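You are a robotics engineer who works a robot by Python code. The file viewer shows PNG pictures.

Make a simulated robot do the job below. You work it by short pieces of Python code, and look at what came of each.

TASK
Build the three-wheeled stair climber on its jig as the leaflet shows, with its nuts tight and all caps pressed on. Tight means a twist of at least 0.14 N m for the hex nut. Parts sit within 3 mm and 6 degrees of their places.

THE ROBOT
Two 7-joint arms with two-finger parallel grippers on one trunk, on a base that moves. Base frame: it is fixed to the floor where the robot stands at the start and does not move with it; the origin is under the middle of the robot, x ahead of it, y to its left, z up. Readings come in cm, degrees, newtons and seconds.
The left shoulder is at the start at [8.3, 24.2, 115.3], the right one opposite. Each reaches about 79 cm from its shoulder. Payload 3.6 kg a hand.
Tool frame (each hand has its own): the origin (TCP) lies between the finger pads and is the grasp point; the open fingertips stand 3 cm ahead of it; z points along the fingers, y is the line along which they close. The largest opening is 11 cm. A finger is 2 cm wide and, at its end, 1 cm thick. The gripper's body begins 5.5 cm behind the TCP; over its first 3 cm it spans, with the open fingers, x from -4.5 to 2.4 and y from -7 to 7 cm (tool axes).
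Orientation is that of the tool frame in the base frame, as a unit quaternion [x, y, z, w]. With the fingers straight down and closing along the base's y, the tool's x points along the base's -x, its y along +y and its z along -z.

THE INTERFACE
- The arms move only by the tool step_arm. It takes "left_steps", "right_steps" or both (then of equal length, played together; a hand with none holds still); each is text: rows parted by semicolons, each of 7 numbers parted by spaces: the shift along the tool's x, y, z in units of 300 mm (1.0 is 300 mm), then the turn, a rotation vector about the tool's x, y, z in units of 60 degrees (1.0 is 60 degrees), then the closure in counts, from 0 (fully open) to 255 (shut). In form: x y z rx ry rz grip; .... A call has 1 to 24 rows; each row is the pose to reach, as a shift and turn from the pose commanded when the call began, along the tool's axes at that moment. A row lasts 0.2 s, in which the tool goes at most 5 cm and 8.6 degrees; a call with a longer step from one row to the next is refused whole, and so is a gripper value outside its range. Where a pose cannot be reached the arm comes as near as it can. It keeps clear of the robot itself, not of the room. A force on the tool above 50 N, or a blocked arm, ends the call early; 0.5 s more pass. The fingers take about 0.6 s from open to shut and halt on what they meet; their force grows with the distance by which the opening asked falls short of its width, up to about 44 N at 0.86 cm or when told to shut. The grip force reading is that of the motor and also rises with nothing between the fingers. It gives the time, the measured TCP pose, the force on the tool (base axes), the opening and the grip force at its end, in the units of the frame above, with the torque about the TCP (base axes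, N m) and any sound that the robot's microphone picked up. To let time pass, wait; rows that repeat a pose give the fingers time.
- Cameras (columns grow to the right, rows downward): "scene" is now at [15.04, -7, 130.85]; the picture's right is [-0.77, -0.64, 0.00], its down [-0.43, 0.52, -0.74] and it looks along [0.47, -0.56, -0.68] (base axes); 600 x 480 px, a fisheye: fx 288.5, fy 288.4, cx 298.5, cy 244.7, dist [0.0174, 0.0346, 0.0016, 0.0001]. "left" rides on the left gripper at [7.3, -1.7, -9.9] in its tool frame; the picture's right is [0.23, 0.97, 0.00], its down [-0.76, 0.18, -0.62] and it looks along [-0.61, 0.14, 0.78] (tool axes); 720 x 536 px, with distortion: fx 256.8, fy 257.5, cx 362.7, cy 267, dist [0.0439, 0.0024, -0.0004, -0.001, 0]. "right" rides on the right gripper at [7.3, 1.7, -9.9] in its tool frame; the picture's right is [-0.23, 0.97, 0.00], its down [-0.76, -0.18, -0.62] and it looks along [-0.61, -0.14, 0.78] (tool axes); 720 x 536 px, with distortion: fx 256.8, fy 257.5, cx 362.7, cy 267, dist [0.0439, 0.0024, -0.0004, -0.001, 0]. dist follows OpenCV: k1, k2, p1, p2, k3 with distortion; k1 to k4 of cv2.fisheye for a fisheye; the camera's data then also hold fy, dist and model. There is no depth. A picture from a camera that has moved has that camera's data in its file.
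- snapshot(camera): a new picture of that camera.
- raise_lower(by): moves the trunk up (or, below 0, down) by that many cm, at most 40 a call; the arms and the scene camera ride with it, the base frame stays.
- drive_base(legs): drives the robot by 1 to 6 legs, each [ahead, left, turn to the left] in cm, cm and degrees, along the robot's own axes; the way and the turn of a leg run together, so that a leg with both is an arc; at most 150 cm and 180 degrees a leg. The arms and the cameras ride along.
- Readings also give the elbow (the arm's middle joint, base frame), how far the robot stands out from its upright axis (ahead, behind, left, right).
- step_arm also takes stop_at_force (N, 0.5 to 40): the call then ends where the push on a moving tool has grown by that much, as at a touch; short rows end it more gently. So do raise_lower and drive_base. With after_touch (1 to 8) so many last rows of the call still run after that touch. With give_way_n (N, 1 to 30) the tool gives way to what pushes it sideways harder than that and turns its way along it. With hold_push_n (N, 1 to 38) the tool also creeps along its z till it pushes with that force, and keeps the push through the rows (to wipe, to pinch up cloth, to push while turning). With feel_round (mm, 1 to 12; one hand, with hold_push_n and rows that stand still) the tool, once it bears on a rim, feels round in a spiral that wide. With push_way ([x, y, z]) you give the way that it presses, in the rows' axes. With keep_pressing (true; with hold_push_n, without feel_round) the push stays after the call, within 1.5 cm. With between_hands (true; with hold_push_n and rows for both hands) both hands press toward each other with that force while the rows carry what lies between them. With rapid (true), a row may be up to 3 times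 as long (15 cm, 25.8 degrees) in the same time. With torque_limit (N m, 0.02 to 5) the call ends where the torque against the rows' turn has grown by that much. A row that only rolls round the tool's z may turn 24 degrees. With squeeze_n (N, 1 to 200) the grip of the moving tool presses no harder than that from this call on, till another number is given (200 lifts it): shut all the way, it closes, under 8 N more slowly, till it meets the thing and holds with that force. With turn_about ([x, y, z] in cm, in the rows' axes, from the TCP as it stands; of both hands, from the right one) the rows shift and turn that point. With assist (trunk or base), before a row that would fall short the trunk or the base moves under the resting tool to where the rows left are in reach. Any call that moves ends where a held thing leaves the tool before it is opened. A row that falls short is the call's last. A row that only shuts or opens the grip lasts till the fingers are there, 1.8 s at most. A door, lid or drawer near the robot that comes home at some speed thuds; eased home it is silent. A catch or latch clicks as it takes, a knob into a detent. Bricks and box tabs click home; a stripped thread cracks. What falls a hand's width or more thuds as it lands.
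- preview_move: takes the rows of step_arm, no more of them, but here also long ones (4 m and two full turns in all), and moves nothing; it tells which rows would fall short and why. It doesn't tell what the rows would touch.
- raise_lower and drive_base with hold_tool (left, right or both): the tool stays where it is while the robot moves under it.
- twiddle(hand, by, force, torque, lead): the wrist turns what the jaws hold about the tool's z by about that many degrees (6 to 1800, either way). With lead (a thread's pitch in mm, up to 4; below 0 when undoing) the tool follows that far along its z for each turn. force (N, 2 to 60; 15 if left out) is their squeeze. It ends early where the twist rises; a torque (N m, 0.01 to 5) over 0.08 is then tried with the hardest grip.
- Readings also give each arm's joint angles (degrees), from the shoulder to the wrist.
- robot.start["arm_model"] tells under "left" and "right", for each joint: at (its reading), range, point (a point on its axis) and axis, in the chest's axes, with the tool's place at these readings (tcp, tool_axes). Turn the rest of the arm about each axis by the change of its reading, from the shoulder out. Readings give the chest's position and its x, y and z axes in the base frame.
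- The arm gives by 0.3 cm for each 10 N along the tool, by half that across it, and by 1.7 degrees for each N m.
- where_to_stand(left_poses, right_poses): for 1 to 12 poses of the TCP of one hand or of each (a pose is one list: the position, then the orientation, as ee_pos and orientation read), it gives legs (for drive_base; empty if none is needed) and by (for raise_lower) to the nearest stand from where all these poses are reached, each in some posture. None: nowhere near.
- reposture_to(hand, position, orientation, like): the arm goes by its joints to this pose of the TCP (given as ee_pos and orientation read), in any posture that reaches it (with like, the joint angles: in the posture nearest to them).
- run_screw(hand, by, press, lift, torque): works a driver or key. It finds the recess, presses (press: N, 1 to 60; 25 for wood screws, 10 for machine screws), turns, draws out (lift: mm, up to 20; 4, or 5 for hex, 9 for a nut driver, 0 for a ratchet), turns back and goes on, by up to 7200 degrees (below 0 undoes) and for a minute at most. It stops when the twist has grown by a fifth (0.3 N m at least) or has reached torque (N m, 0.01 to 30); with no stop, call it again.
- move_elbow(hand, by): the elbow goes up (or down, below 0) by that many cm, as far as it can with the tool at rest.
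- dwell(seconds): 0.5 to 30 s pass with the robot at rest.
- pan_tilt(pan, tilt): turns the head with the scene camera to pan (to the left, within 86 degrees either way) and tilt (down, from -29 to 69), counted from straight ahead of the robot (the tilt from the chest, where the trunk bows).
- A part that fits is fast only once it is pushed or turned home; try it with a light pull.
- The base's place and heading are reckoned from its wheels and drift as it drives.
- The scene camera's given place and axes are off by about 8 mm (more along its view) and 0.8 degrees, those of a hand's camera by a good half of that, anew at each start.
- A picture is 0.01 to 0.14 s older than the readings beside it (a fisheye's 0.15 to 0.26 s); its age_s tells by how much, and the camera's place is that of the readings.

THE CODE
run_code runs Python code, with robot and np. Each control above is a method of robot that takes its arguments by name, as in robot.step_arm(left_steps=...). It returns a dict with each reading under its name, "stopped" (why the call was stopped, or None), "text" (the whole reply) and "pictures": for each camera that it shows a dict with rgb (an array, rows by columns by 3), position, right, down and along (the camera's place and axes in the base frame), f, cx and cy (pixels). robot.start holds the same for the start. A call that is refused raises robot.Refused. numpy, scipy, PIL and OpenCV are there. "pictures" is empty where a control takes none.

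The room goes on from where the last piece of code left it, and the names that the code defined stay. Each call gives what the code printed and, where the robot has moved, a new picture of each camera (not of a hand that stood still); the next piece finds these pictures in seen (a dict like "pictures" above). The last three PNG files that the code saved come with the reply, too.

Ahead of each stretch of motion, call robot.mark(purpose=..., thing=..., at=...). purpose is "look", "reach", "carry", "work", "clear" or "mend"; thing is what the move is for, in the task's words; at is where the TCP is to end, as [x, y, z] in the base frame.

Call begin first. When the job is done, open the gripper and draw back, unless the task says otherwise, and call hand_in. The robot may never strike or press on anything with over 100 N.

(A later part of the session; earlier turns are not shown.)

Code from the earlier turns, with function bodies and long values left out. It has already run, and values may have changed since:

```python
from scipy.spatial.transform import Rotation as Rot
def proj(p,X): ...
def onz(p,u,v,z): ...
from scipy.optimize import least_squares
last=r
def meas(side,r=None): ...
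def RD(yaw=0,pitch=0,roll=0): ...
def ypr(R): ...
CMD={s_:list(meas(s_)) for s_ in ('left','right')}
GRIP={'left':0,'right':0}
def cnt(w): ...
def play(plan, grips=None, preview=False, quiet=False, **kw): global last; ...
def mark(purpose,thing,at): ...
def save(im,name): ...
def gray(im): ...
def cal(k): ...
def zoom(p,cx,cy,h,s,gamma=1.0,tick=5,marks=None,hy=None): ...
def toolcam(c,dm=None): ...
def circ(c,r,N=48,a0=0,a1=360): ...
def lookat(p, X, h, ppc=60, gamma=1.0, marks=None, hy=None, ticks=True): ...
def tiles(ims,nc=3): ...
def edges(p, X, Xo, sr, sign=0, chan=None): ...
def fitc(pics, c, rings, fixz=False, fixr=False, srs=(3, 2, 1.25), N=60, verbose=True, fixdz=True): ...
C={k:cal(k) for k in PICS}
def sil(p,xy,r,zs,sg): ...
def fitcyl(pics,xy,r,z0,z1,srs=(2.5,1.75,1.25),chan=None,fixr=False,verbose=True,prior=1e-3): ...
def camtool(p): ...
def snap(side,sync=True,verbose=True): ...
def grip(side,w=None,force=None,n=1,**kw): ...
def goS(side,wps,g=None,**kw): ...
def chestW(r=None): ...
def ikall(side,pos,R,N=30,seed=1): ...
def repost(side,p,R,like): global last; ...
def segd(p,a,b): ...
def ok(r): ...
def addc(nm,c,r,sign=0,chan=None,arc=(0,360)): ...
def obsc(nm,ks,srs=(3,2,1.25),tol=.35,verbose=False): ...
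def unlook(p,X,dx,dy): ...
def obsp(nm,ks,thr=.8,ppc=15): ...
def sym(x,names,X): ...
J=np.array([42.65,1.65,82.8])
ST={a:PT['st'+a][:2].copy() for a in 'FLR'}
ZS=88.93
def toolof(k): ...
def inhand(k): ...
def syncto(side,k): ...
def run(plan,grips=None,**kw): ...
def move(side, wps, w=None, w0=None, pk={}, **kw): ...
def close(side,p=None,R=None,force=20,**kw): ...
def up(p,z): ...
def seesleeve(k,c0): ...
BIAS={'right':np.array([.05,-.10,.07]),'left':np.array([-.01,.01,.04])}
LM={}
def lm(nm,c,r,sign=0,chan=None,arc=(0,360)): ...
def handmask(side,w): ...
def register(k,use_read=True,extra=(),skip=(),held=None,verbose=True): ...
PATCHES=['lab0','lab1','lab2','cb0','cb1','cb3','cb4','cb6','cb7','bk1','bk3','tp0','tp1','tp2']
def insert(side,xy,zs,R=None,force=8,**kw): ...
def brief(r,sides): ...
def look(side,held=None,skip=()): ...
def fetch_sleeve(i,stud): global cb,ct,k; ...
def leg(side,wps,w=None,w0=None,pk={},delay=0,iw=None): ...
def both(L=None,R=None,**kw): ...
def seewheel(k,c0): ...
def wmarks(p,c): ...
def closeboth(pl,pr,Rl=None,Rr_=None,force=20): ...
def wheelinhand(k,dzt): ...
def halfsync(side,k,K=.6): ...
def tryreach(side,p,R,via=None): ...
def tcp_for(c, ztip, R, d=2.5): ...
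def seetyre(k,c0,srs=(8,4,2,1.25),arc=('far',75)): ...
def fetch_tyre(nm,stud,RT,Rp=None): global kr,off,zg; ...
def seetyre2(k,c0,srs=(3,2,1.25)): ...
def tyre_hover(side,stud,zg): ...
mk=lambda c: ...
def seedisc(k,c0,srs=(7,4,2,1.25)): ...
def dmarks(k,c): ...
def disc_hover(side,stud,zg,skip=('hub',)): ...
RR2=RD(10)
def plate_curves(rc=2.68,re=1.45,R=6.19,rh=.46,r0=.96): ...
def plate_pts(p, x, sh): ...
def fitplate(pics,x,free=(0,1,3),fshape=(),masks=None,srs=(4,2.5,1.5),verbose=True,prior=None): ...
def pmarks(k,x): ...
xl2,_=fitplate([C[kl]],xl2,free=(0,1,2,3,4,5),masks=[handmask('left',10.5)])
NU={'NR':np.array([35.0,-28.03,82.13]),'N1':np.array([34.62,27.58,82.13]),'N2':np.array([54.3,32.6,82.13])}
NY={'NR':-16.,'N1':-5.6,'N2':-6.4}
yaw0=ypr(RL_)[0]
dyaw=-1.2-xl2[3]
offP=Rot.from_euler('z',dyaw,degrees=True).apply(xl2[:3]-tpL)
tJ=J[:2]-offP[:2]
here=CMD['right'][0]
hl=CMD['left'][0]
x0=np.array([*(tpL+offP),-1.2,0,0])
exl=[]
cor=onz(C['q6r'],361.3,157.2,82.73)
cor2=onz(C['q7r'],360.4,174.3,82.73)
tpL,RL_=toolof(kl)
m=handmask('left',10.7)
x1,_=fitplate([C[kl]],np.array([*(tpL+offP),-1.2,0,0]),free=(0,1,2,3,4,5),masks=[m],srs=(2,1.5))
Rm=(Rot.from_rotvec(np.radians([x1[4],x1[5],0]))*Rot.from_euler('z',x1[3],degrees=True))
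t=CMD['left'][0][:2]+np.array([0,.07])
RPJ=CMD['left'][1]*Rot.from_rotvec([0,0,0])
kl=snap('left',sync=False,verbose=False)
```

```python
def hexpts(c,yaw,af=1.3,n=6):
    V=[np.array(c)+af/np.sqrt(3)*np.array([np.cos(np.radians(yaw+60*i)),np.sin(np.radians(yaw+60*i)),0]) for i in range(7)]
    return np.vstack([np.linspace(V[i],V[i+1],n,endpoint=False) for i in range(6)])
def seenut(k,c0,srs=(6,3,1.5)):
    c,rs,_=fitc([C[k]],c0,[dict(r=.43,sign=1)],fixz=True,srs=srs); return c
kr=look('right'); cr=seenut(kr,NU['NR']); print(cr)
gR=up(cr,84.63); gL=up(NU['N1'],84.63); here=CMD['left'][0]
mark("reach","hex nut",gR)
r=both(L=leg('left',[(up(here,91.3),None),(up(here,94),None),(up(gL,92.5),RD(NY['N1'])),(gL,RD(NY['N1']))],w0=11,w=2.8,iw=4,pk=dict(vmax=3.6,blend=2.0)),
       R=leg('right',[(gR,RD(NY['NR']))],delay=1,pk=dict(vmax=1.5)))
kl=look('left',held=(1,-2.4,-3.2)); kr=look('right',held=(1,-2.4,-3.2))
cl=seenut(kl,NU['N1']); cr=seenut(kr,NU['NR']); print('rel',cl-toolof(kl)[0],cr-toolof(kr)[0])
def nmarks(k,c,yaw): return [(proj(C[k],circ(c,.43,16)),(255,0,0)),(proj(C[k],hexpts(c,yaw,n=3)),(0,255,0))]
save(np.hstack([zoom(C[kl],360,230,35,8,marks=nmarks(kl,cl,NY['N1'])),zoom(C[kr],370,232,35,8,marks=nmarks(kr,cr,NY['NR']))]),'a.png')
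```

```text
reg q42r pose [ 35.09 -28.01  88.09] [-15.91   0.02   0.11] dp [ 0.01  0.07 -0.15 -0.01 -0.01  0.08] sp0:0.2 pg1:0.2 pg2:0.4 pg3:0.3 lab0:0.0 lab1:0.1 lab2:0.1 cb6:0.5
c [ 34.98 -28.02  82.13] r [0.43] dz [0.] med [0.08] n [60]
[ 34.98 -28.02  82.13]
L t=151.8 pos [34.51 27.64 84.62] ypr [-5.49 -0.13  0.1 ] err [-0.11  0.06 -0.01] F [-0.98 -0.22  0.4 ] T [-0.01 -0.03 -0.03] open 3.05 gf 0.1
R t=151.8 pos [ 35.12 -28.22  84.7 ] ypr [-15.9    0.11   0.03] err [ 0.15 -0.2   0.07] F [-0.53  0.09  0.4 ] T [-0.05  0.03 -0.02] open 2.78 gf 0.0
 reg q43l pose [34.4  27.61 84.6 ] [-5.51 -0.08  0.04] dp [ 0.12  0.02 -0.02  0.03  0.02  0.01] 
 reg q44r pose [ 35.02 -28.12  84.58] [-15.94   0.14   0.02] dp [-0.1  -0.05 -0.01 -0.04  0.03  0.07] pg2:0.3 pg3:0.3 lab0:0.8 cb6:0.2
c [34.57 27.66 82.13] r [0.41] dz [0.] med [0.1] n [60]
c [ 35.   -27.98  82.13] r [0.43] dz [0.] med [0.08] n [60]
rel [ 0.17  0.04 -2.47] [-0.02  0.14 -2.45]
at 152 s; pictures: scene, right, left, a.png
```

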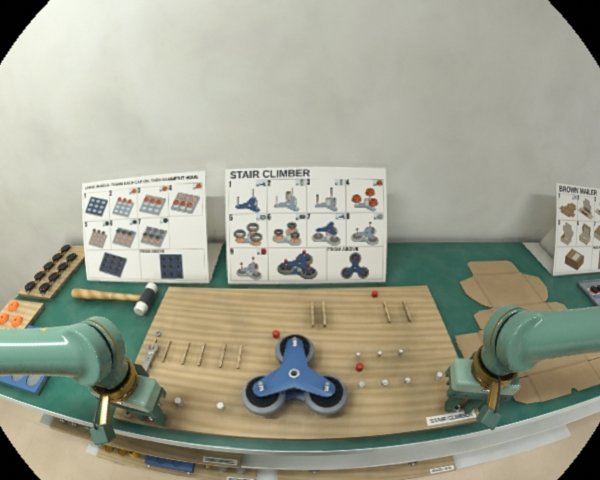

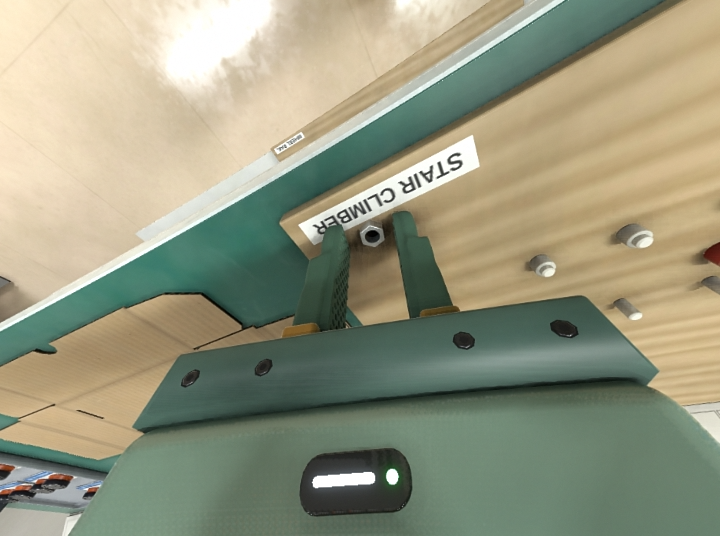

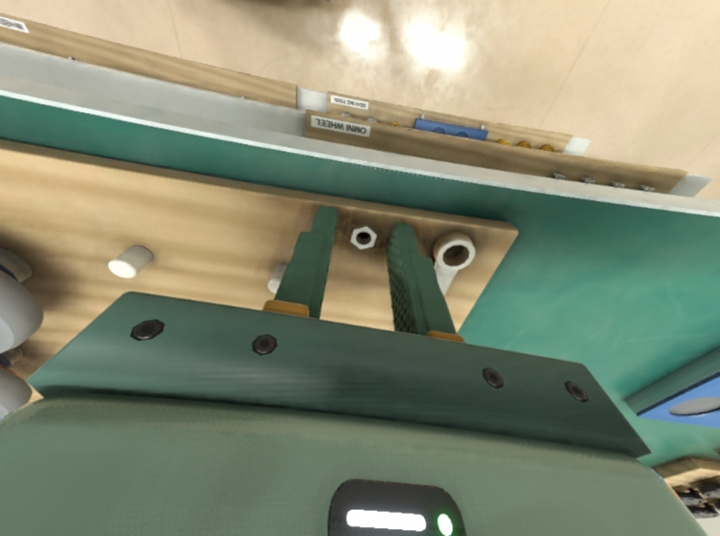

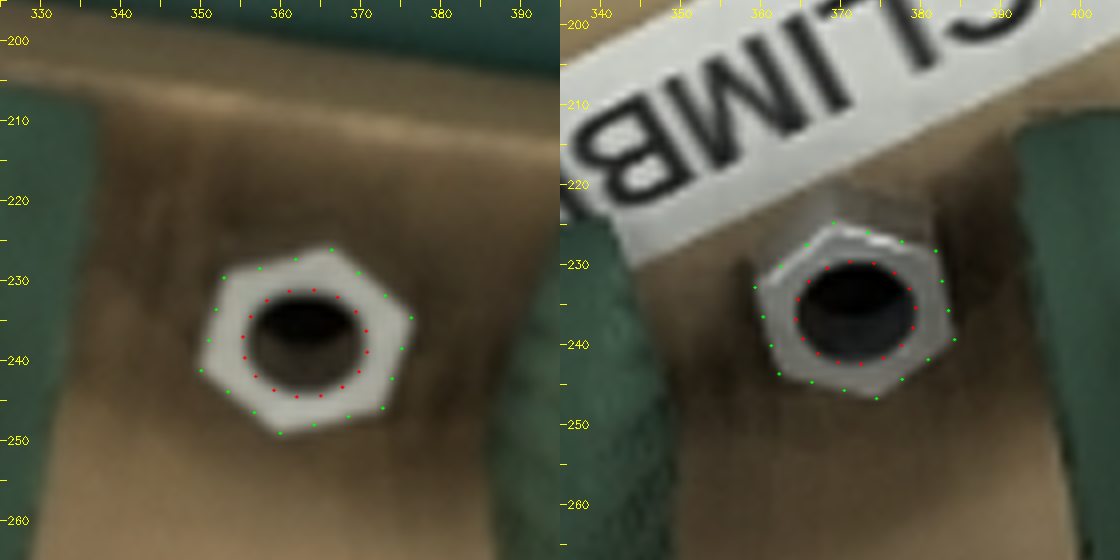

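```python
CMD['left'][0]=toolof(kl)[0].copy(); CMD['right'][0]=toolof(kr)[0].copy()
zl=84.64; zr=84.64
r=closeboth(up(cl,zl),up(cr,zr),RD(NY['N1']),RD(NY['NR']),20)
assert 1.1<r['right_opening']<1.35 and 1.1<r['left_opening']<1.35
mark("carry","hex nut",up(ST['R'],92.0))
RN=RD(50)
r=move('right',[(up(cr,95),RD(0)),(up(ST['R'],97),RN),(up(ST['R'],94.6),RN)],pk=dict(blend=3,vmax=3.6)); print([x for x in r['text'].split('\n') if 'allow' in x])
LM['hub']['c']=np.r_[J[:2],87.15]
def nut_hover(side,stud,zg):
    k=look(side,held=(1,-2.4,-3.2)); tp,R=toolof(k); zt=82.13+tp[2]-zg
    c=seenut(k,up(tp,zt),srs=(3,2,1.25)); X=up(ST[stud],ZS)
    print('nut-tcp',(c-tp)[:2],'in tool',R.inv().apply(c-tp),'nut-stud',c[:2]-ST[stud],'stud px',proj(C[k],X))
    cx=proj(C[k],c)[0]
    save(zoom(C[k],cx[0],cx[1]-12,40,12,marks=nmarks(k,c,ypr(R)[0])+[(proj(C[k],circ(X,.3,12)),(0,0,255))]),'a.png')
    return k,(c-tp)[:2]
kr,off=nut_hover('right','R',zr)
```

```text
L t=153.6 pos [34.74 27.59 84.91] ypr [-5.49  0.11  0.02] err [ 0.17 -0.06  0.27] F [-0.05 -0.22  0.2 ] T [-0.    0.01 -0.02] open 1.25 gf 16.0
R t=153.6 pos [ 35.01 -28.13  84.7 ] ypr [-16.01  -0.     0.  ] err [ 0.01 -0.15  0.06] F [-0.91  0.41  1.  ] T [0.05 0.03 0.01] open 1.25 gf 15.8
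R t=156.4 pos [39.53 -3.68 94.63] ypr [49.9 -0.   0. ] err [ 0.09 -0.04  0.03] F [-0.64 -0.35  0.5 ] T [ 0.   -0.01  0.  ] open 1.24 gf 21.2
["right joints allow a turn about the tool's z of: [150.0, -280.0]"]
 reg q45r pose [39.43 -3.63 94.59] [49.92  0.1   0.02] dp [ 0.    0.06  0.05 -0.04  0.01 -0.04] pgA:0.2 sp0:0.1 sp1:0.3 sp2:0.9 pg1:1.8 pg2:0.5 pg3:0.3
c [39.44 -3.61 92.08] r [0.43] dz [0.] med [0.1] n [35]
nut-tcp [0.01 0.02] in tool [-0.02  0.01  2.51] nut-stud [-0.    0.03] stud px [[368.69 211.64]]
at 156 s; pictures: scene, right, left, a.png
```

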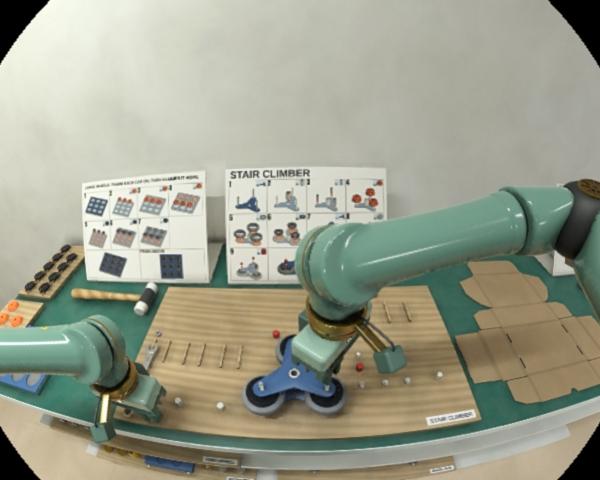

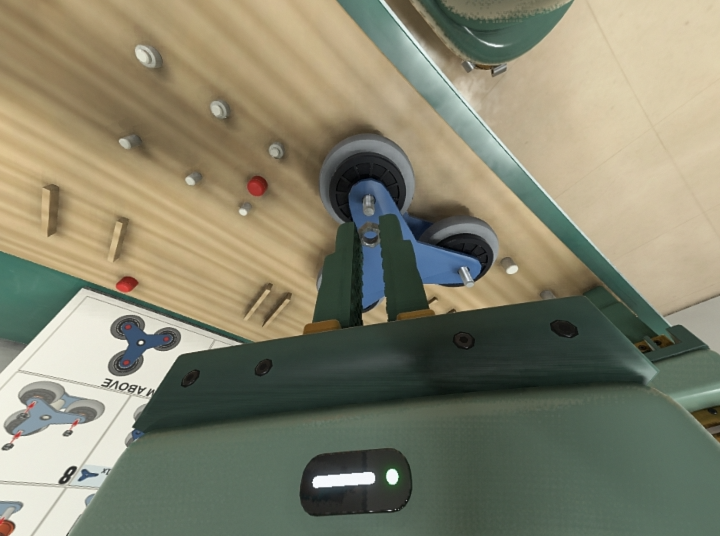

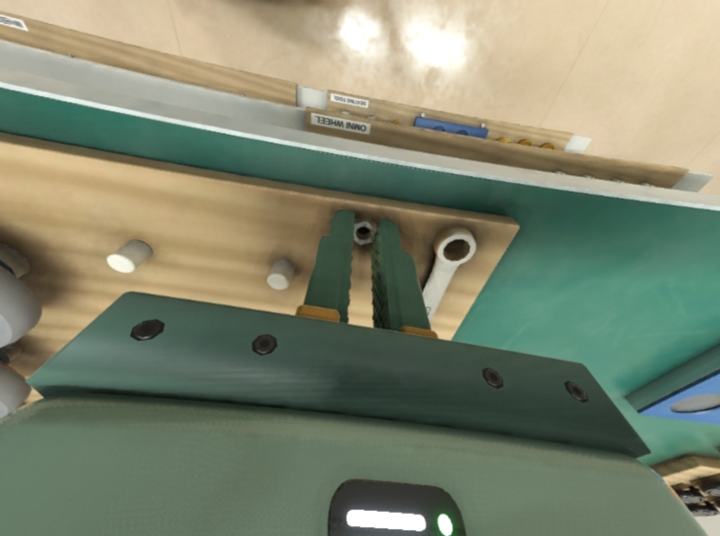

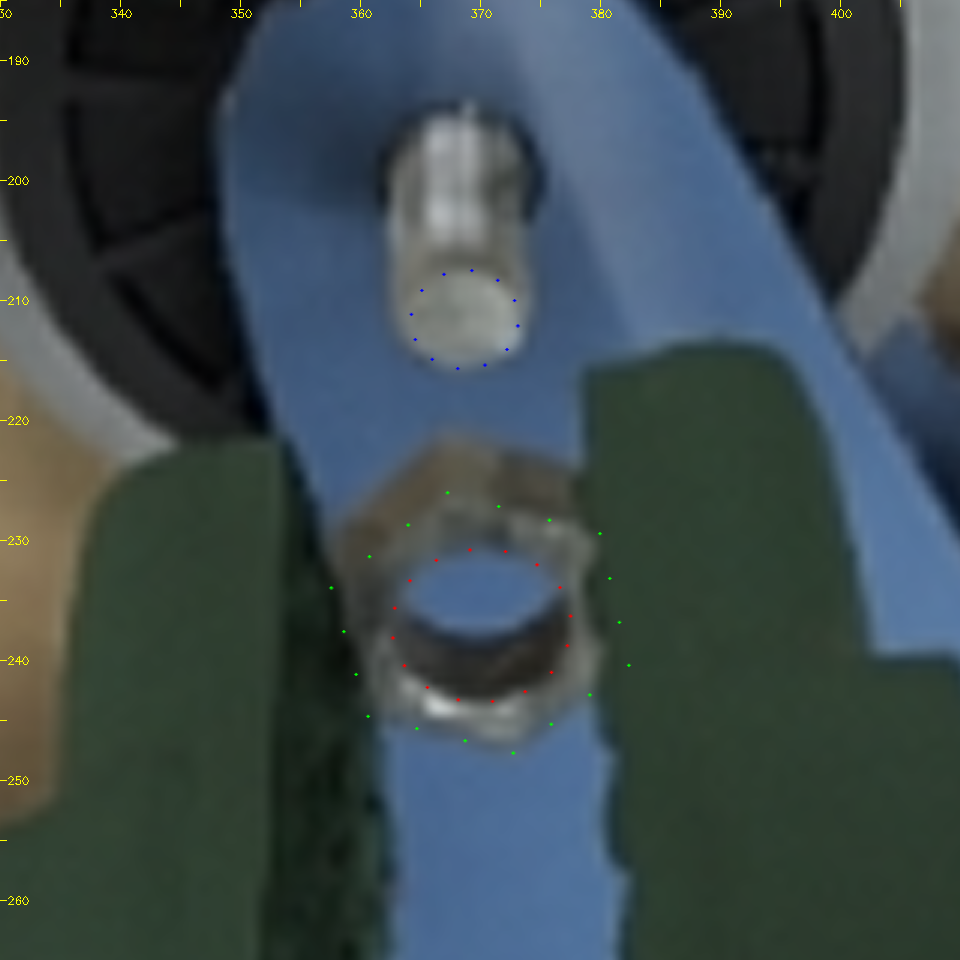

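```python
t=ST['R']-np.array([.0,.01])
r=insert('right',t,[93.4,92.5,92.25,92.05,91.85,91.65,91.65],RN,force=4)
kr=snap('right',sync=False,verbose=False); register(kr,held=(1,-2.4,-3.2))
save(zoom(C[kr],370,228,40,12),'a.png')
```

```text
R t=158.4 pos [39.46 -3.77 91.61] ypr [49.79  0.07 -0.15] err [ 0.02 -0.12 -0.04] F [-0.3  -0.48  0.3 ] T [ 0.01  0.01 -0.03] open 1.24 gf 20.6
 reg q46r pose [39.46 -3.72 91.54] [49.8   0.07 -0.04] dp [-0.07 -0.03 -0.01 -0.04 -0.05 -0.07] sp0:0.2 sp1:0.5 sp2:1.6 pg1:0.5 pg2:0.6 pg3:1.7
at 158 s; pictures: scene, right, a.png
```

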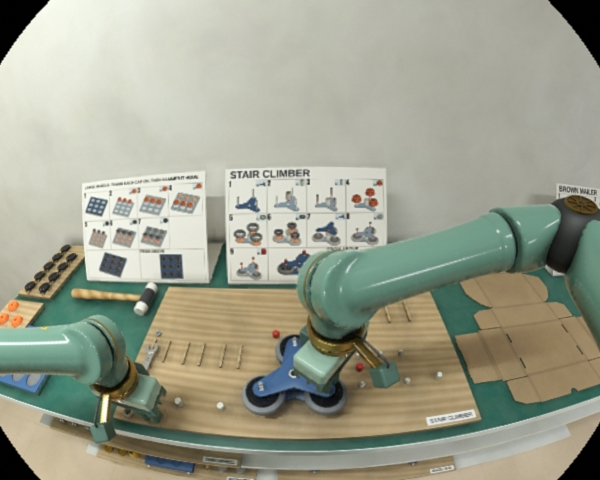

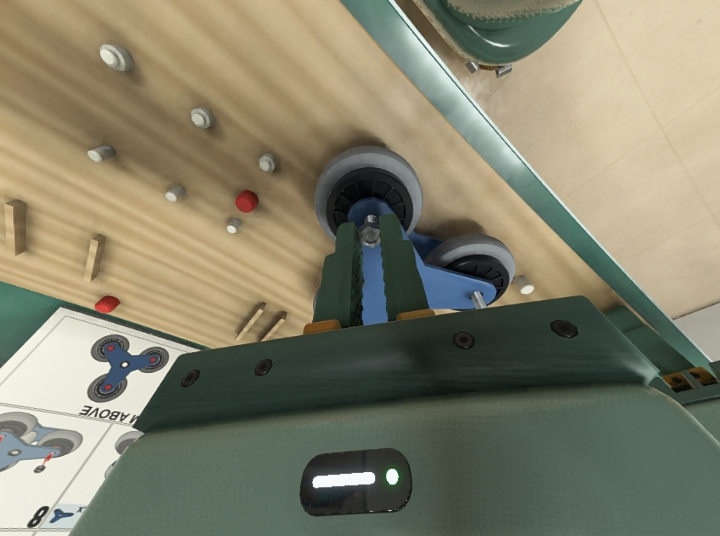

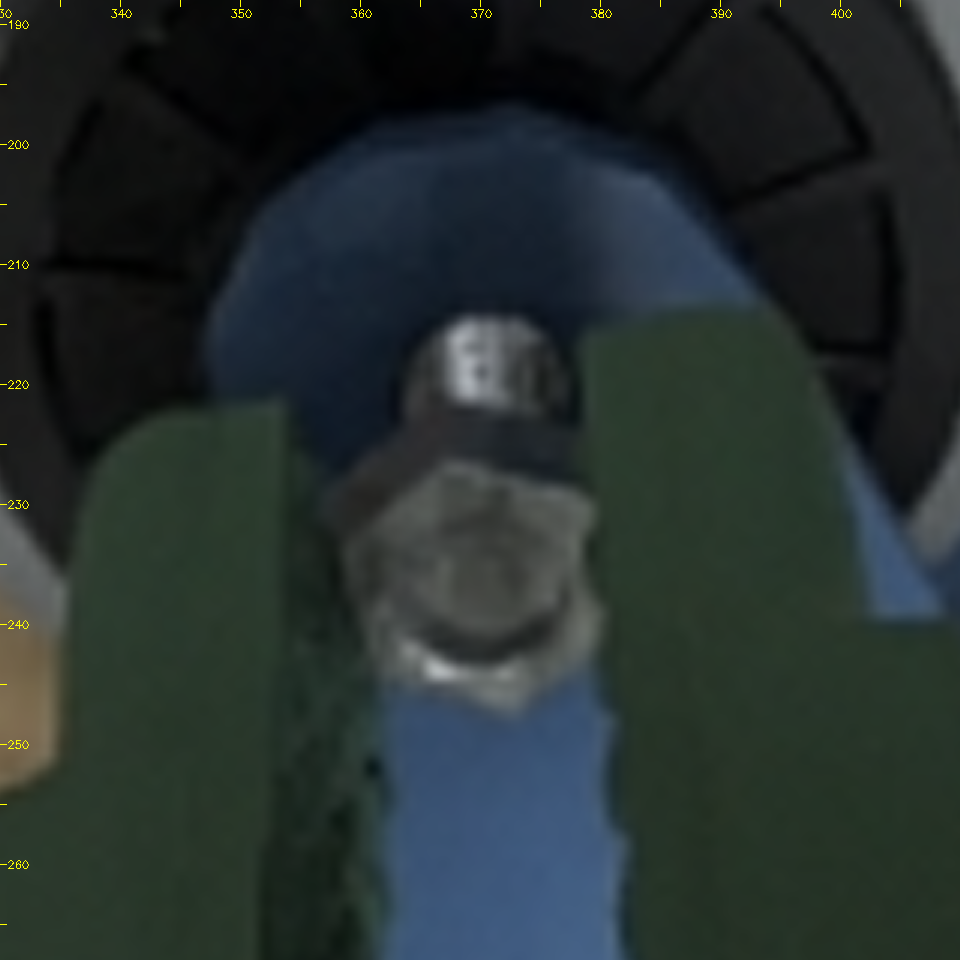

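```python
r=insert('right',t,[91.45,91.25,91.05,90.85,90.65,90.45,90.45],RN,force=4)
kr=snap('right',sync=False,verbose=False); register(kr,held=(1,-2.4,-3.2))
save(zoom(C[kr],370,228,40,12),'a.png')
```

```text
R t=160.2 pos [39.57 -3.87 90.9 ] ypr [49.9  -0.15 -0.07] err [ 0.13 -0.22  0.45] F [-1.85 -1.34  1.5 ] T [ 0.03  0.03 -0.03] open 1.24 gf 20.9
  ! ["stopped in row 6 (right hand): the force on the tool changed by as much as was asked; the commanded pose now lies on the row's line, as far along as the tool got"]
 reg q47r pose [39.46 -3.71 90.86] [49.84 -0.07  0.05] dp [-0.09 -0.14 -0.03 -0.08 -0.01 -0.09] sp0:0.2 sp1:0.5 sp2:1.1 pg1:1.2 pg2:0.4 pg3:0.3
at 160 s; pictures: scene, right, a.png
```

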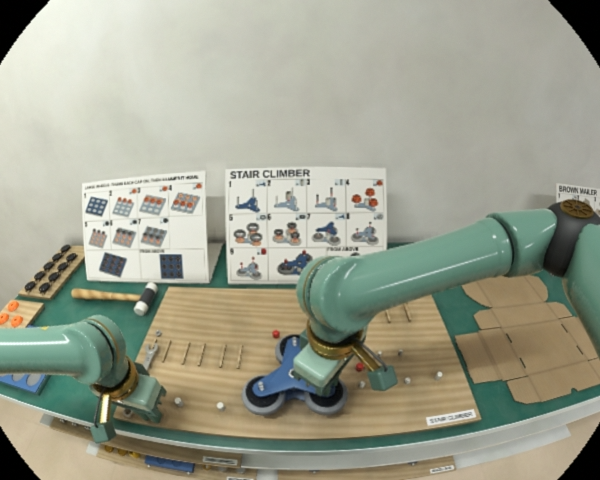

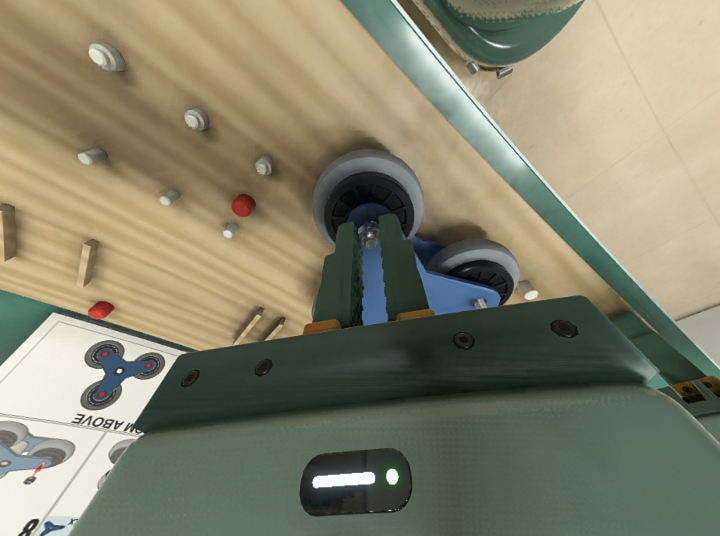

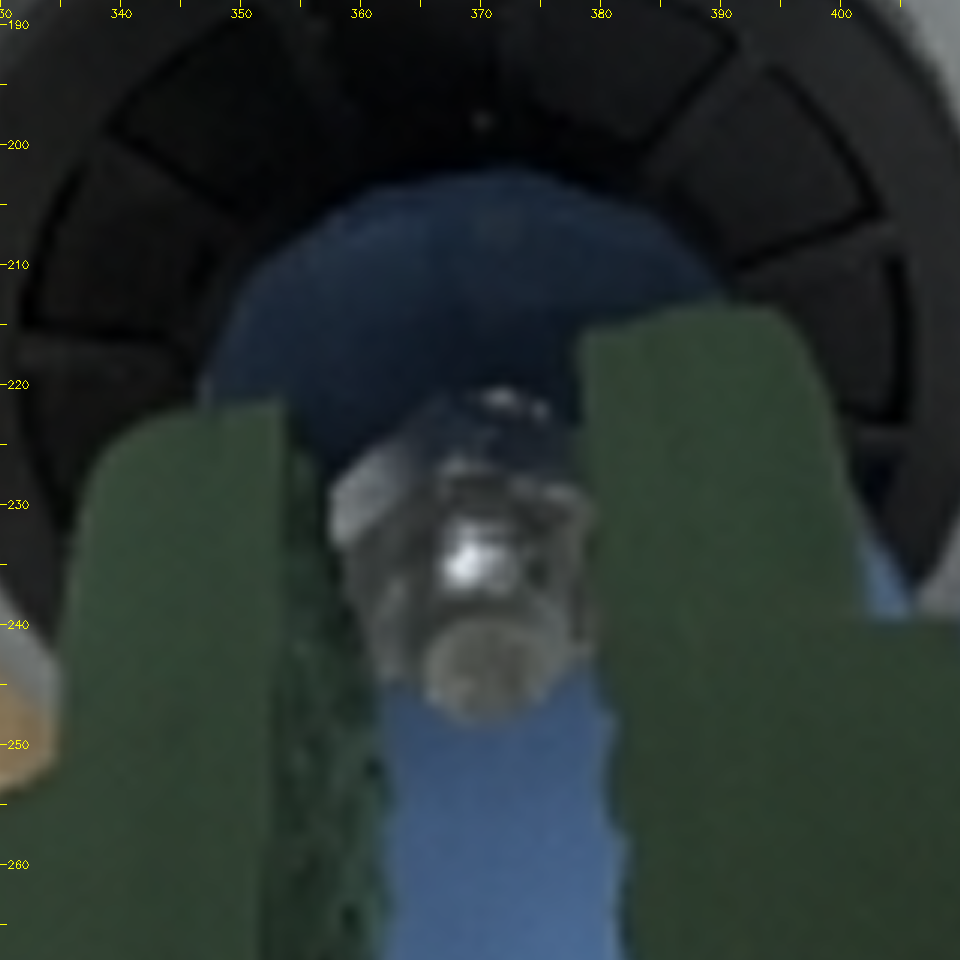

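```python
mark("work","hex nut",up(ST['R'],90.3))
p=CMD['right'][0]-[0,0,.05]
r=play({'right':[(p,RD(35)),(p-[0,0,.01],RD(20))]},squeeze_n=200,torque_limit=.15)
def twid(side,by,**kw):
    global last
    r=robot.twiddle(hand=side,by=by,**kw); last=r
    p,R=meas(side); CMD[side]=[p-BIAS[side],R]; GRIP[side]=cnt(r[side+'_opening']); brief(r,[side]); return r
r=twid('right',1800,force=15,torque=.22,lead=1.25)
```

```text
R t=161.0 pos [39.54 -3.83 90.89] ypr [19.81 -0.11  0.12] err [ 0.1  -0.18  0.12] F [-2.51  0.66  2.  ] T [ 0.   -0.01  0.04] open 1.19 gf 43.9
R t=225.7 pos [39.44 -3.59 90.35] ypr [-71.46   0.13  -0.66] err [ 0.05 -0.1   0.07] F [-0.69 -0.57 -0.5 ] T [ 0.04 -0.03 -0.02] open 2.07 gf 0.1
  ! ['fingers rolled: 1170.0', 'strokes: 8']
at 226 s; pictures: scene, right
```

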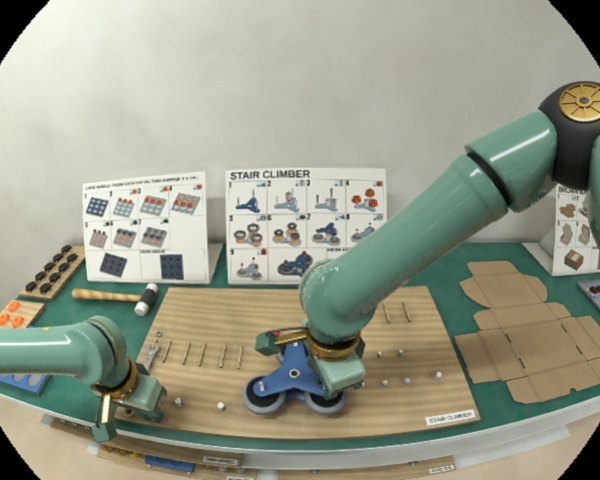

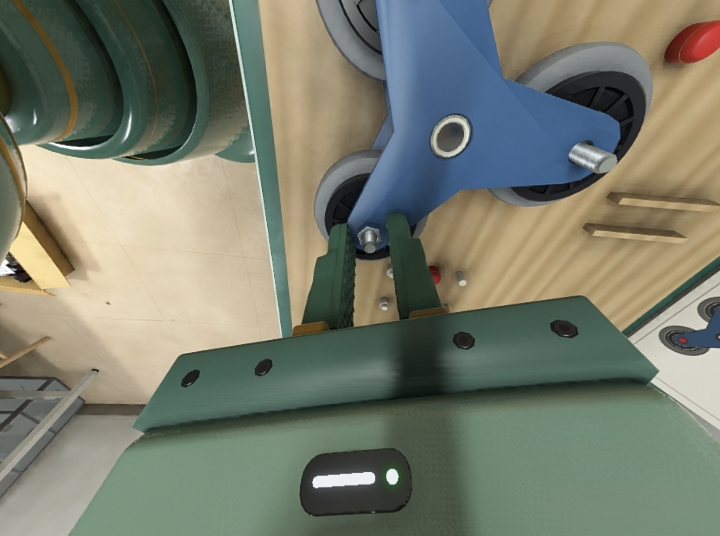

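```python
print(r['text']); print(r['stopped']); print([k_ for k_ in r if not k_.startswith(('left','right'))])
kr=snap('right',sync=False,verbose=False); register(kr,held=(1,-2.4,-3.2))
X=up(ST['R'],87.8)
save(zoom(C[kr],370,232,35,14,.7,marks=[(proj(C[kr],hexpts(X,ypr(toolof(kr)[1])[0],n=3)),(0,255,0)),(proj(C[kr],circ(up(X,ZS),.3,12)),(0,0,255))]),'a.png')
```

```text
time_s: 225.7
left_ee_pos: [48.57, -23.48, 84.88]
left_orientation: [0.158, 0.987, 0.0, 0.0]
left_force: [0.4, 0.3, -1.0]
left_mean force: [0.15, 0.0, 0.07]
left_torque: [0.0, -0.01, -0.01]
left_opening: 1.24
left_grip_force: 21.1
left_joint angles: [89.1, 68.5, -104.1, 133.5, 96.3, -90.0, 89.4]
left_elbow: [41.48, 3.46, 112.3]
right_ee_pos: [46.29, -54.9, 90.35]
right_orientation: [0.67, 0.742, -0.005, -0.003]
right_force: [-0.8, -0.4, -0.5]
right_mean force: [-0.44, 0.06, -0.39]
right_torque: [0.03, -0.04, -0.02]
right_opening: 2.07
right_grip_force: 0.1
right_joint angles: [131.0, 3.4, -134.2, 112.7, 125.6, -50.7, 171.4]
right_elbow: [38.63, -74.08, 129.65]
trunk travel left (down, up): [-26.8, 49.5]
robot x, y, heading: [8.6, -42.73, -12.7]
stands out: [45.9, 30.9, 58.8, 31.2]
chest position: [14.63, -43.94, 115.71]
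chest axes: [[0.9598, -0.219, -0.1756], [0.2225, 0.9749, -0.0001], [0.1713, -0.039, 0.9845]]
head pan, tilt: [-0.1, 36.0]
fingers rolled: 1170.0
strokes: 8
None
['stopped', 'text', 'time_s', 'trunk travel left (down, up)', 'robot x, y, heading', 'stands out', 'chest position', 'chest axes', 'head pan, tilt', 'fingers rolled', 'strokes', 'pictures']
 reg q48r pose [39.47 -3.61 90.35] [-71.57   0.06  -0.6 ] dp [ 0.04 -0.01 -0.01 -0.04 -0.    0.02] hub:1.6
at 226 s; pictures: a.png
```

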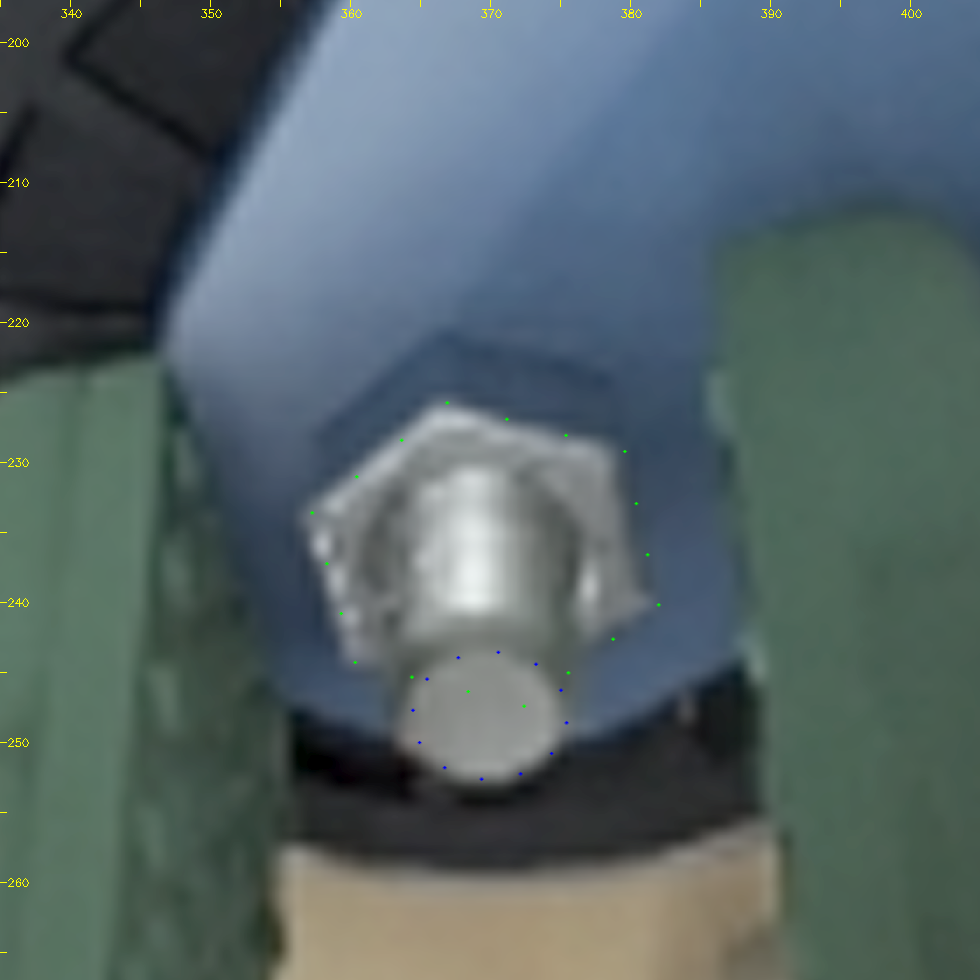

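```python
r=twid('right',720,force=15,torque=.22,lead=1.25); print(r['stopped'],r['right_joint angles'])
```

```text
R t=273.6 pos [39.63 -3.86 90.25] ypr [-72.19  -0.05  -1.13] err [ 0.05 -0.1   0.07] F [-0.38  0.32  0.5 ] T [-0.01 -0.   -0.05] open 2.07 gf 0.0
  ! ['fingers rolled: 720.0', 'strokes: 5']
None [131.0, 3.3, -134.7, 112.5, 126.5, -50.1, 170.7]
at 274 s; pictures: scene
```

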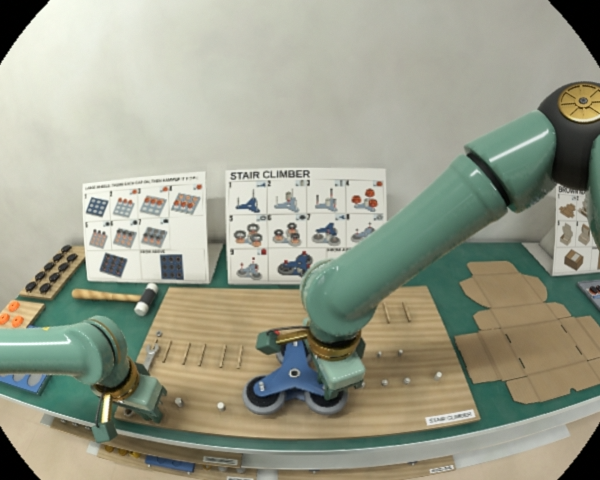

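```python
k0=kr
kr=snap('right',sync=False,verbose=False); register(kr,held=(1,-2.4,-3.2))
print(r['text'])
X=up(ST['R'],87.8)
save(np.hstack([zoom(C[k_],370,232,30,11,.7,marks=[(proj(C[k_],hexpts(X,ypr(toolof(k_)[1])[0],n=3)),(0,255,0)),(proj(C[k_],circ(up(X,ZS),.3,12)),(0,0,255))]) for k_ in (k0,kr)]),'a.png')
save(C[kr]['rgb'],'b.png')
```

```text
reg q49r pose [39.51 -3.71 90.18] [-72.15  -0.13  -1.01] dp [-0.04 -0.15 -0.01 -0.06  0.05 -0.01] hub:0.7
time_s: 273.6
left_ee_pos: [48.56, -23.47, 84.89]
left_orientation: [0.158, 0.987, 0.0, 0.0]
left_force: [0.4, -0.9, 0.2]
left_mean force: [-0.17, -0.12, 0.01]
left_torque: [-0.03, 0.02, 0.01]
left_opening: 1.24
left_grip_force: 21.1
left_joint angles: [89.1, 68.4, -104.2, 133.5, 96.3, -90.0, 89.4]
left_elbow: [41.48, 3.46, 112.3]
right_ee_pos: [46.41, -55.21, 90.25]
right_orientation: [0.675, 0.738, -0.007, -0.007]
right_force: [-0.3, 0.4, 0.5]
right_mean force: [0.3, 0.11, -0.59]
right_torque: [-0.01, 0.0, -0.05]
right_opening: 2.07
right_grip_force: 0.0
right_joint angles: [131.0, 3.3, -134.7, 112.5, 126.5, -50.1, 170.7]
right_elbow: [38.2, -73.62, 129.68]
trunk travel left (down, up): [-27.1, 49.2]
robot x, y, heading: [8.6, -42.73, -12.7]
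stands out: [46.0, 30.9, 58.8, 31.1]
chest position: [14.61, -43.93, 115.73]
chest axes: [[0.9598, -0.219, -0.1754], [0.2225, 0.9749, -0.0002], [0.171, -0.0389, 0.9845]]
head pan, tilt: [-0.1, 36.0]
fingers rolled: 720.0
strokes: 5
at 274 s; pictures: a.png, b.png
```

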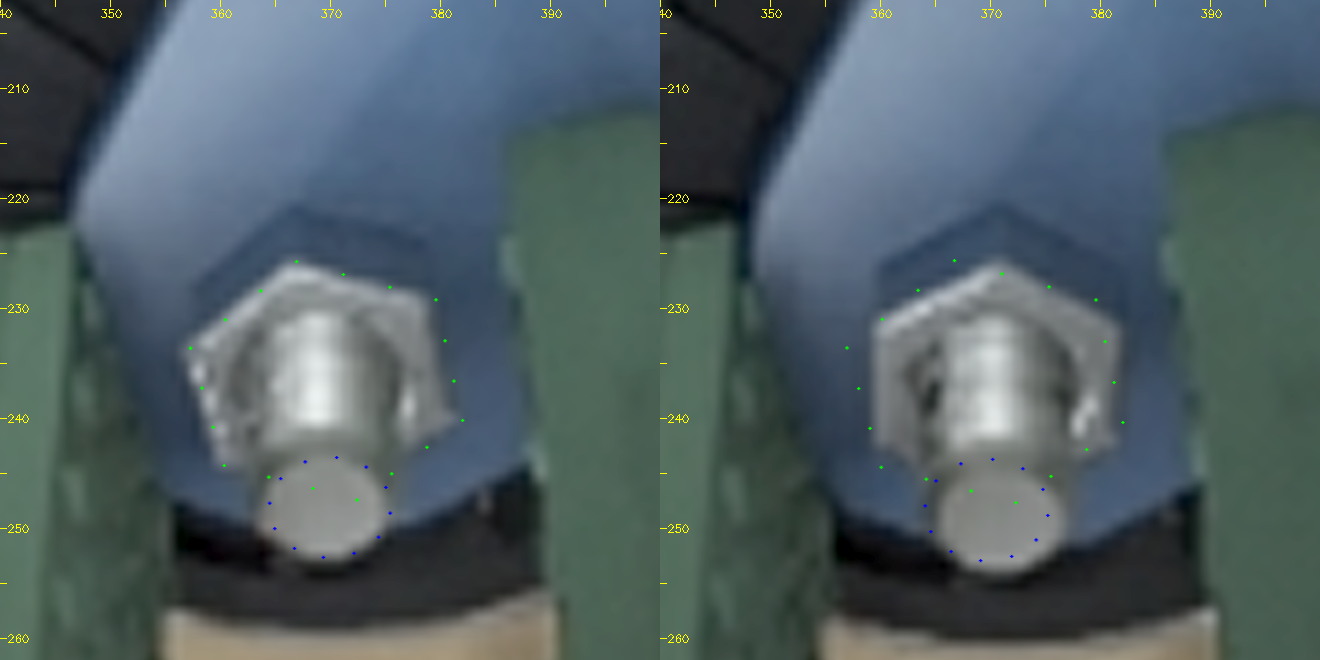

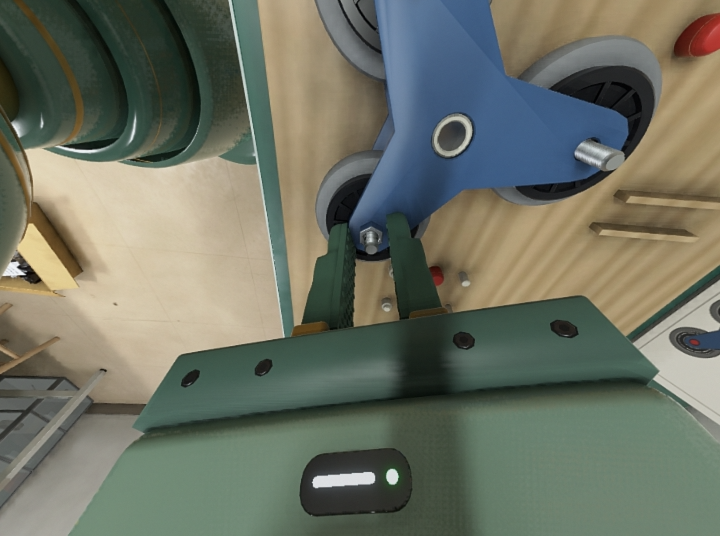

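```python
def nutfit(k,verts,stud_px,stud):
    # verts: pixels of top corners; stud top pixel fixes the offset of this picture
    s_=onz(C[k],*stud_px,ZS); V=np.array(verts,float)
    def f(x):
        o=[]
        for u in V:
            h=np.array([s_[0],s_[1],x[0]])+x[2]*np.array([[np.cos(np.radians(x[1]+60*i)),np.sin(np.radians(x[1]+60*i)),0] for i in range(6)])
            d=proj(C[k],h)-u; o.append(d[np.argmin(np.linalg.norm(d,axis=1))])
        return np.concatenate(o)
    best=min((least_squares(f,[87.8,a,.74]) for a in (0,20,40)),key=lambda s:s.cost)
    print('stud seen',s_[:2],'nut top z %.2f yaw %.1f r %.2f rms %.2f'%(best.x[0],best.x[1]%60,best.x[2],np.sqrt(np.mean(best.fun**2)))); return s_,best.x
s0,x0=nutfit(k0,[(366.3,226),(378.7,229.3),(381.3,240),(356.7,233.7),(360,244)],(369.2,248.2),'R')
s1,x1=nutfit(kr,[(371,225.6),(381.7,231.5),(381.5,242),(359.5,231.5),(359.7,242)],(370.8,249.3),'R')
m=handmask('right',2.1)
for k_ in (k0,kr): fitplate([C[k_]],[J[0],J[1],87.15,-1.2,0,0],free=(0,1,2,3),masks=[m],srs=(4,2.5,1.5))
```

```text
stud seen [39.4  -3.65] nut top z 87.79 yaw 48.7 r 0.74 rms 0.11
stud seen [39.51 -3.69] nut top z 87.69 yaw 35.2 r 0.73 rms 0.15
plate [42.59  1.72 87.31 -1.25  0.    0.  ] shape [2.68 1.42 0.97 0.34] med 0.38 n 152
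plate [42.68  1.65 87.31 -0.89  0.    0.  ] shape [2.68 1.42 0.97 0.34] med 0.41 n 153
at 274 s; pictures: none, as the robot has not moved
```

```python
def spin(side,p,yaw1,step=22,R1=None):
    p0,R0=CMD[side]; y0=ypr(R0)[0]; dy=yaw1-y0
    return dy
def spinrows(side,p,dyaw,step=22,fix=True):
    # rows about the vertical by dyaw (may exceed 180); the first small row also levels and centres the hand
    p0,R0=CMD[side]; y0=ypr(R0)[0]; out=[]
    y=y0
    if fix: y=y0+np.sign(dyaw)*min(7,abs(dyaw)); out.append((np.array(p,float),RD(y)))
    n=int(np.ceil(abs(y0+dyaw-y)/step))
    for i in range(n): out.append((np.array(p,float),RD(y+(y0+dyaw-y)*(i+1)/n)))
    return out
CMD['right']=[np.array([ST['R'][0],ST['R'][1]-.02,90.2]),toolof(kr)[1]]
mark("work","hex nut",up(ST['R'],90.25))
ps=spinrows('right',up(ST['R'],90.27),35.2-ypr(CMD['right'][1])[0])
r=play({'right':ps})
kr=snap('right',sync=False,verbose=False); register(kr,held=(1,-2.4,-3.2))
X=up(ST['R'],87.7)
save(zoom(C[kr],370,232,35,14,.7,marks=[(proj(C[kr],hexpts(X,ypr(toolof(kr)[1])[0],n=3)),(0,255,0)),(proj(C[kr],circ(up(X,ZS),.3,12)),(0,0,255))]),'a.png')
print(r['right_joint angles'])
```

```text
R t=275.2 pos [39.49 -3.69 90.38] ypr [35.19  0.07 -0.25] err [ 0.05 -0.05  0.11] F [-0.2  -0.46 -0.3 ] T [-0.02  0.01  0.  ] open 2.07 gf 0.0
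 reg q50r pose [39.43 -3.63 90.28] [35.22 -0.02 -0.29] dp [ 0.02 -0.01 -0.03  0.01 -0.03 -0.06] pgA:0.2 sp0:0.1 sp1:0.1 sp2:0.6 pg1:0.3 pg2:0.2 pg3:0.4
[116.8, 13.9, -119.0, 113.3, 116.3, -72.4, 78.2]
at 275 s; pictures: scene, right, a.png
```

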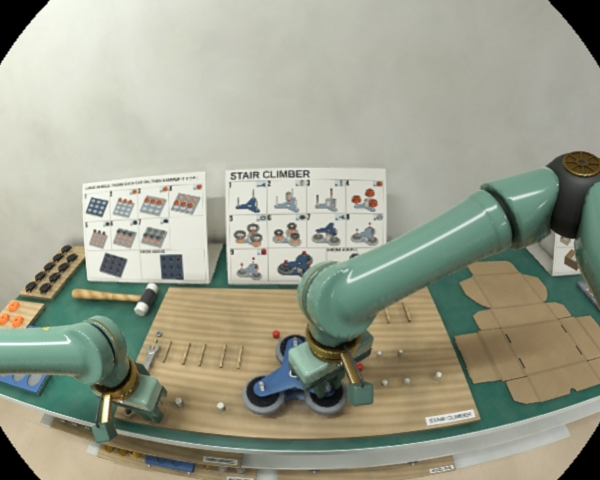

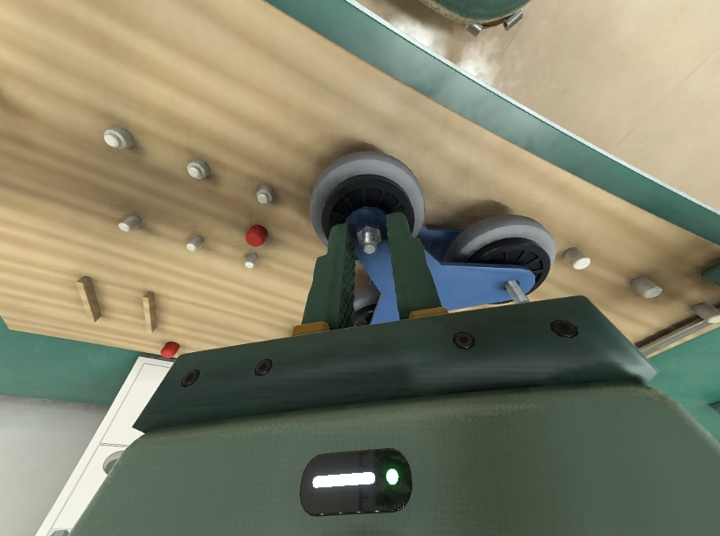

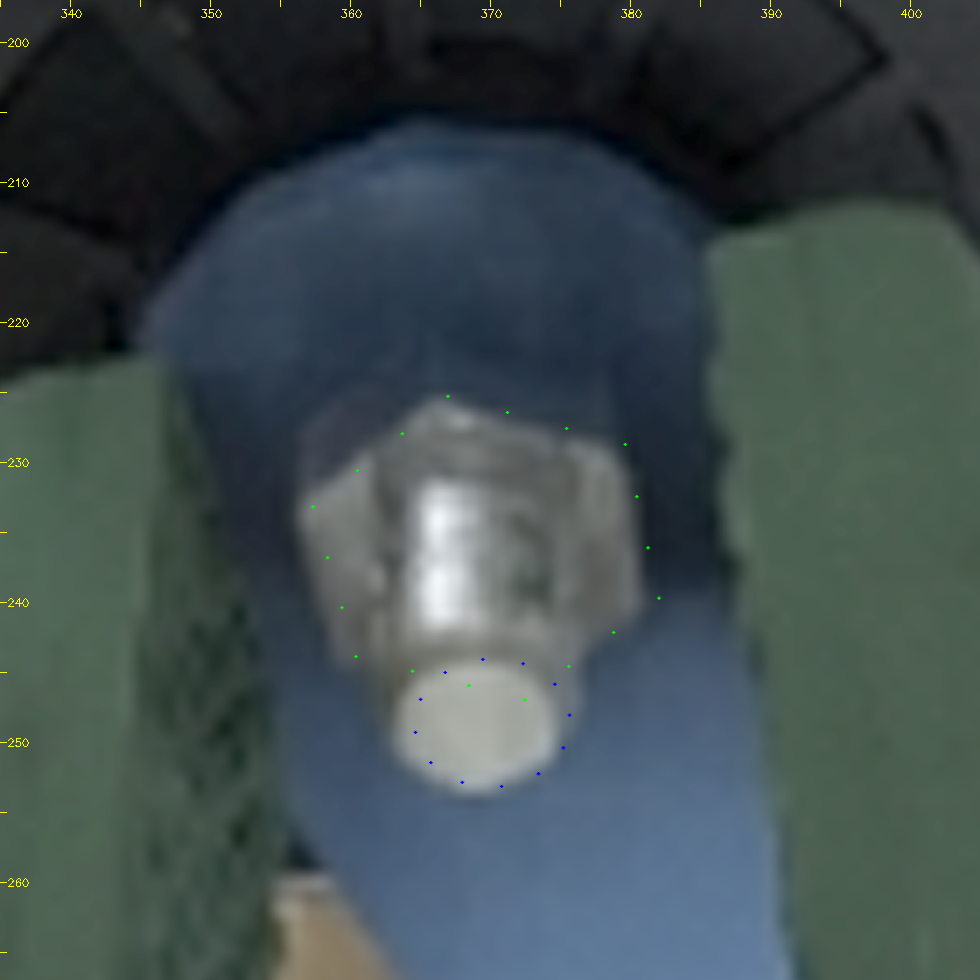

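```python
p=CMD['right'][0]+np.array([.04,-.03,-.04])
r=close('right',p,None,200)
def turn(side,total,step,lim,dz=0):
    p0,R0=CMD[side]; n=int(np.ceil(total/step))
    ps=[(p0-[0,0,dz*(i+1)/n],Rot.from_euler('z',-total*(i+1)/n,degrees=True)*R0) for i in range(n)]
    y0=ypr(meas(side)[1])[0]
    r=play({side:ps},torque_limit=lim)
    y1=ypr(meas(side)[1])[0]; print('turned %.1f'%((y0-y1)%360),'stopped:',r['stopped'])
    if r['stopped']: CMD[side]=[p0,Rot.from_euler('z',y1-ypr(R0)[0],degrees=True)*R0]
    return r
r=turn('right',36,1.5,.2)
```

```text
R t=275.9 pos [39.51 -3.82 90.24] ypr [35.18 -0.07 -0.34] err [ 0.03 -0.15  0.01] F [-0.7  -0.06  1.  ] T [-0.01  0.04 -0.03] open 1.21 gf 43.9
R t=281.3 pos [39.49 -3.77 90.23] ypr [ 9.72  0.01 -0.34] err [ 0.  -0.1  0. ] F [-1.32 -1.42  1.4 ] T [ 0.03 -0.02  0.  ] open 1.21 gf 44.0
  ! ['stopped in row 19 (right hand): the torque grew by the amount asked; the commanded pose is now the measured one']
turned 25.5 stopped: stopped in row 19 (right hand): the torque grew by the amount asked; the commanded pose is now the measured one
at 281 s; pictures: scene, right
```

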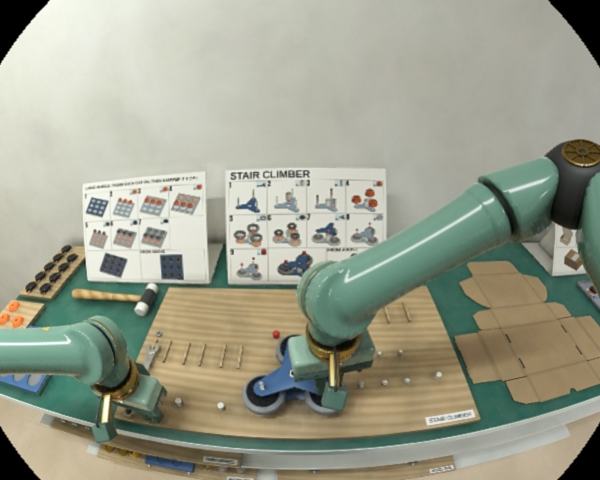

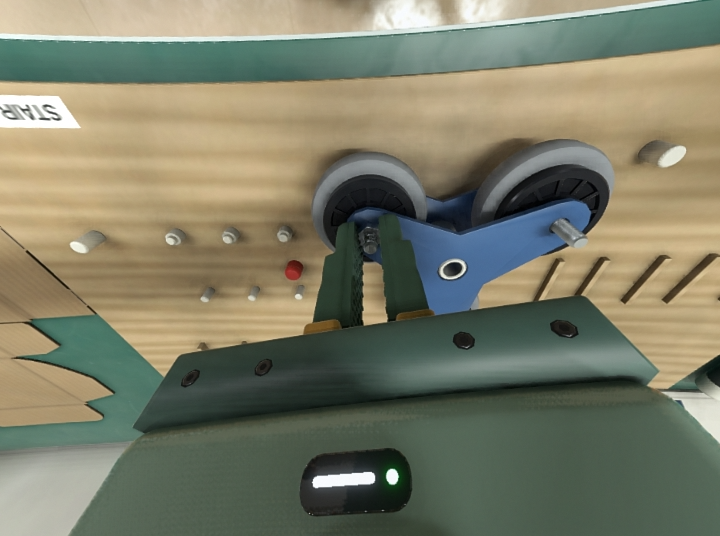

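```python
CMD['right']=[meas('right')[0]-BIAS['right'],meas('right')[1]]
p0,R0=CMD['right']
ps=[(p0,Rot.from_euler('z',-a,degrees=True)*R0) for a in (.7,1.4,2.0)]
r=play({'right':ps},torque_limit=.32); print(r['stopped'])
```

```text
R t=282.2 pos [39.5  -3.76 90.27] ypr [ 8.23  0.13 -0.34] err [ 0.07 -0.09  0.11] F [ 1.49  0.64 -0.5 ] T [-0.02 -0.05  0.13] open 1.21 gf 43.5
None
at 282 s; pictures: scene
```

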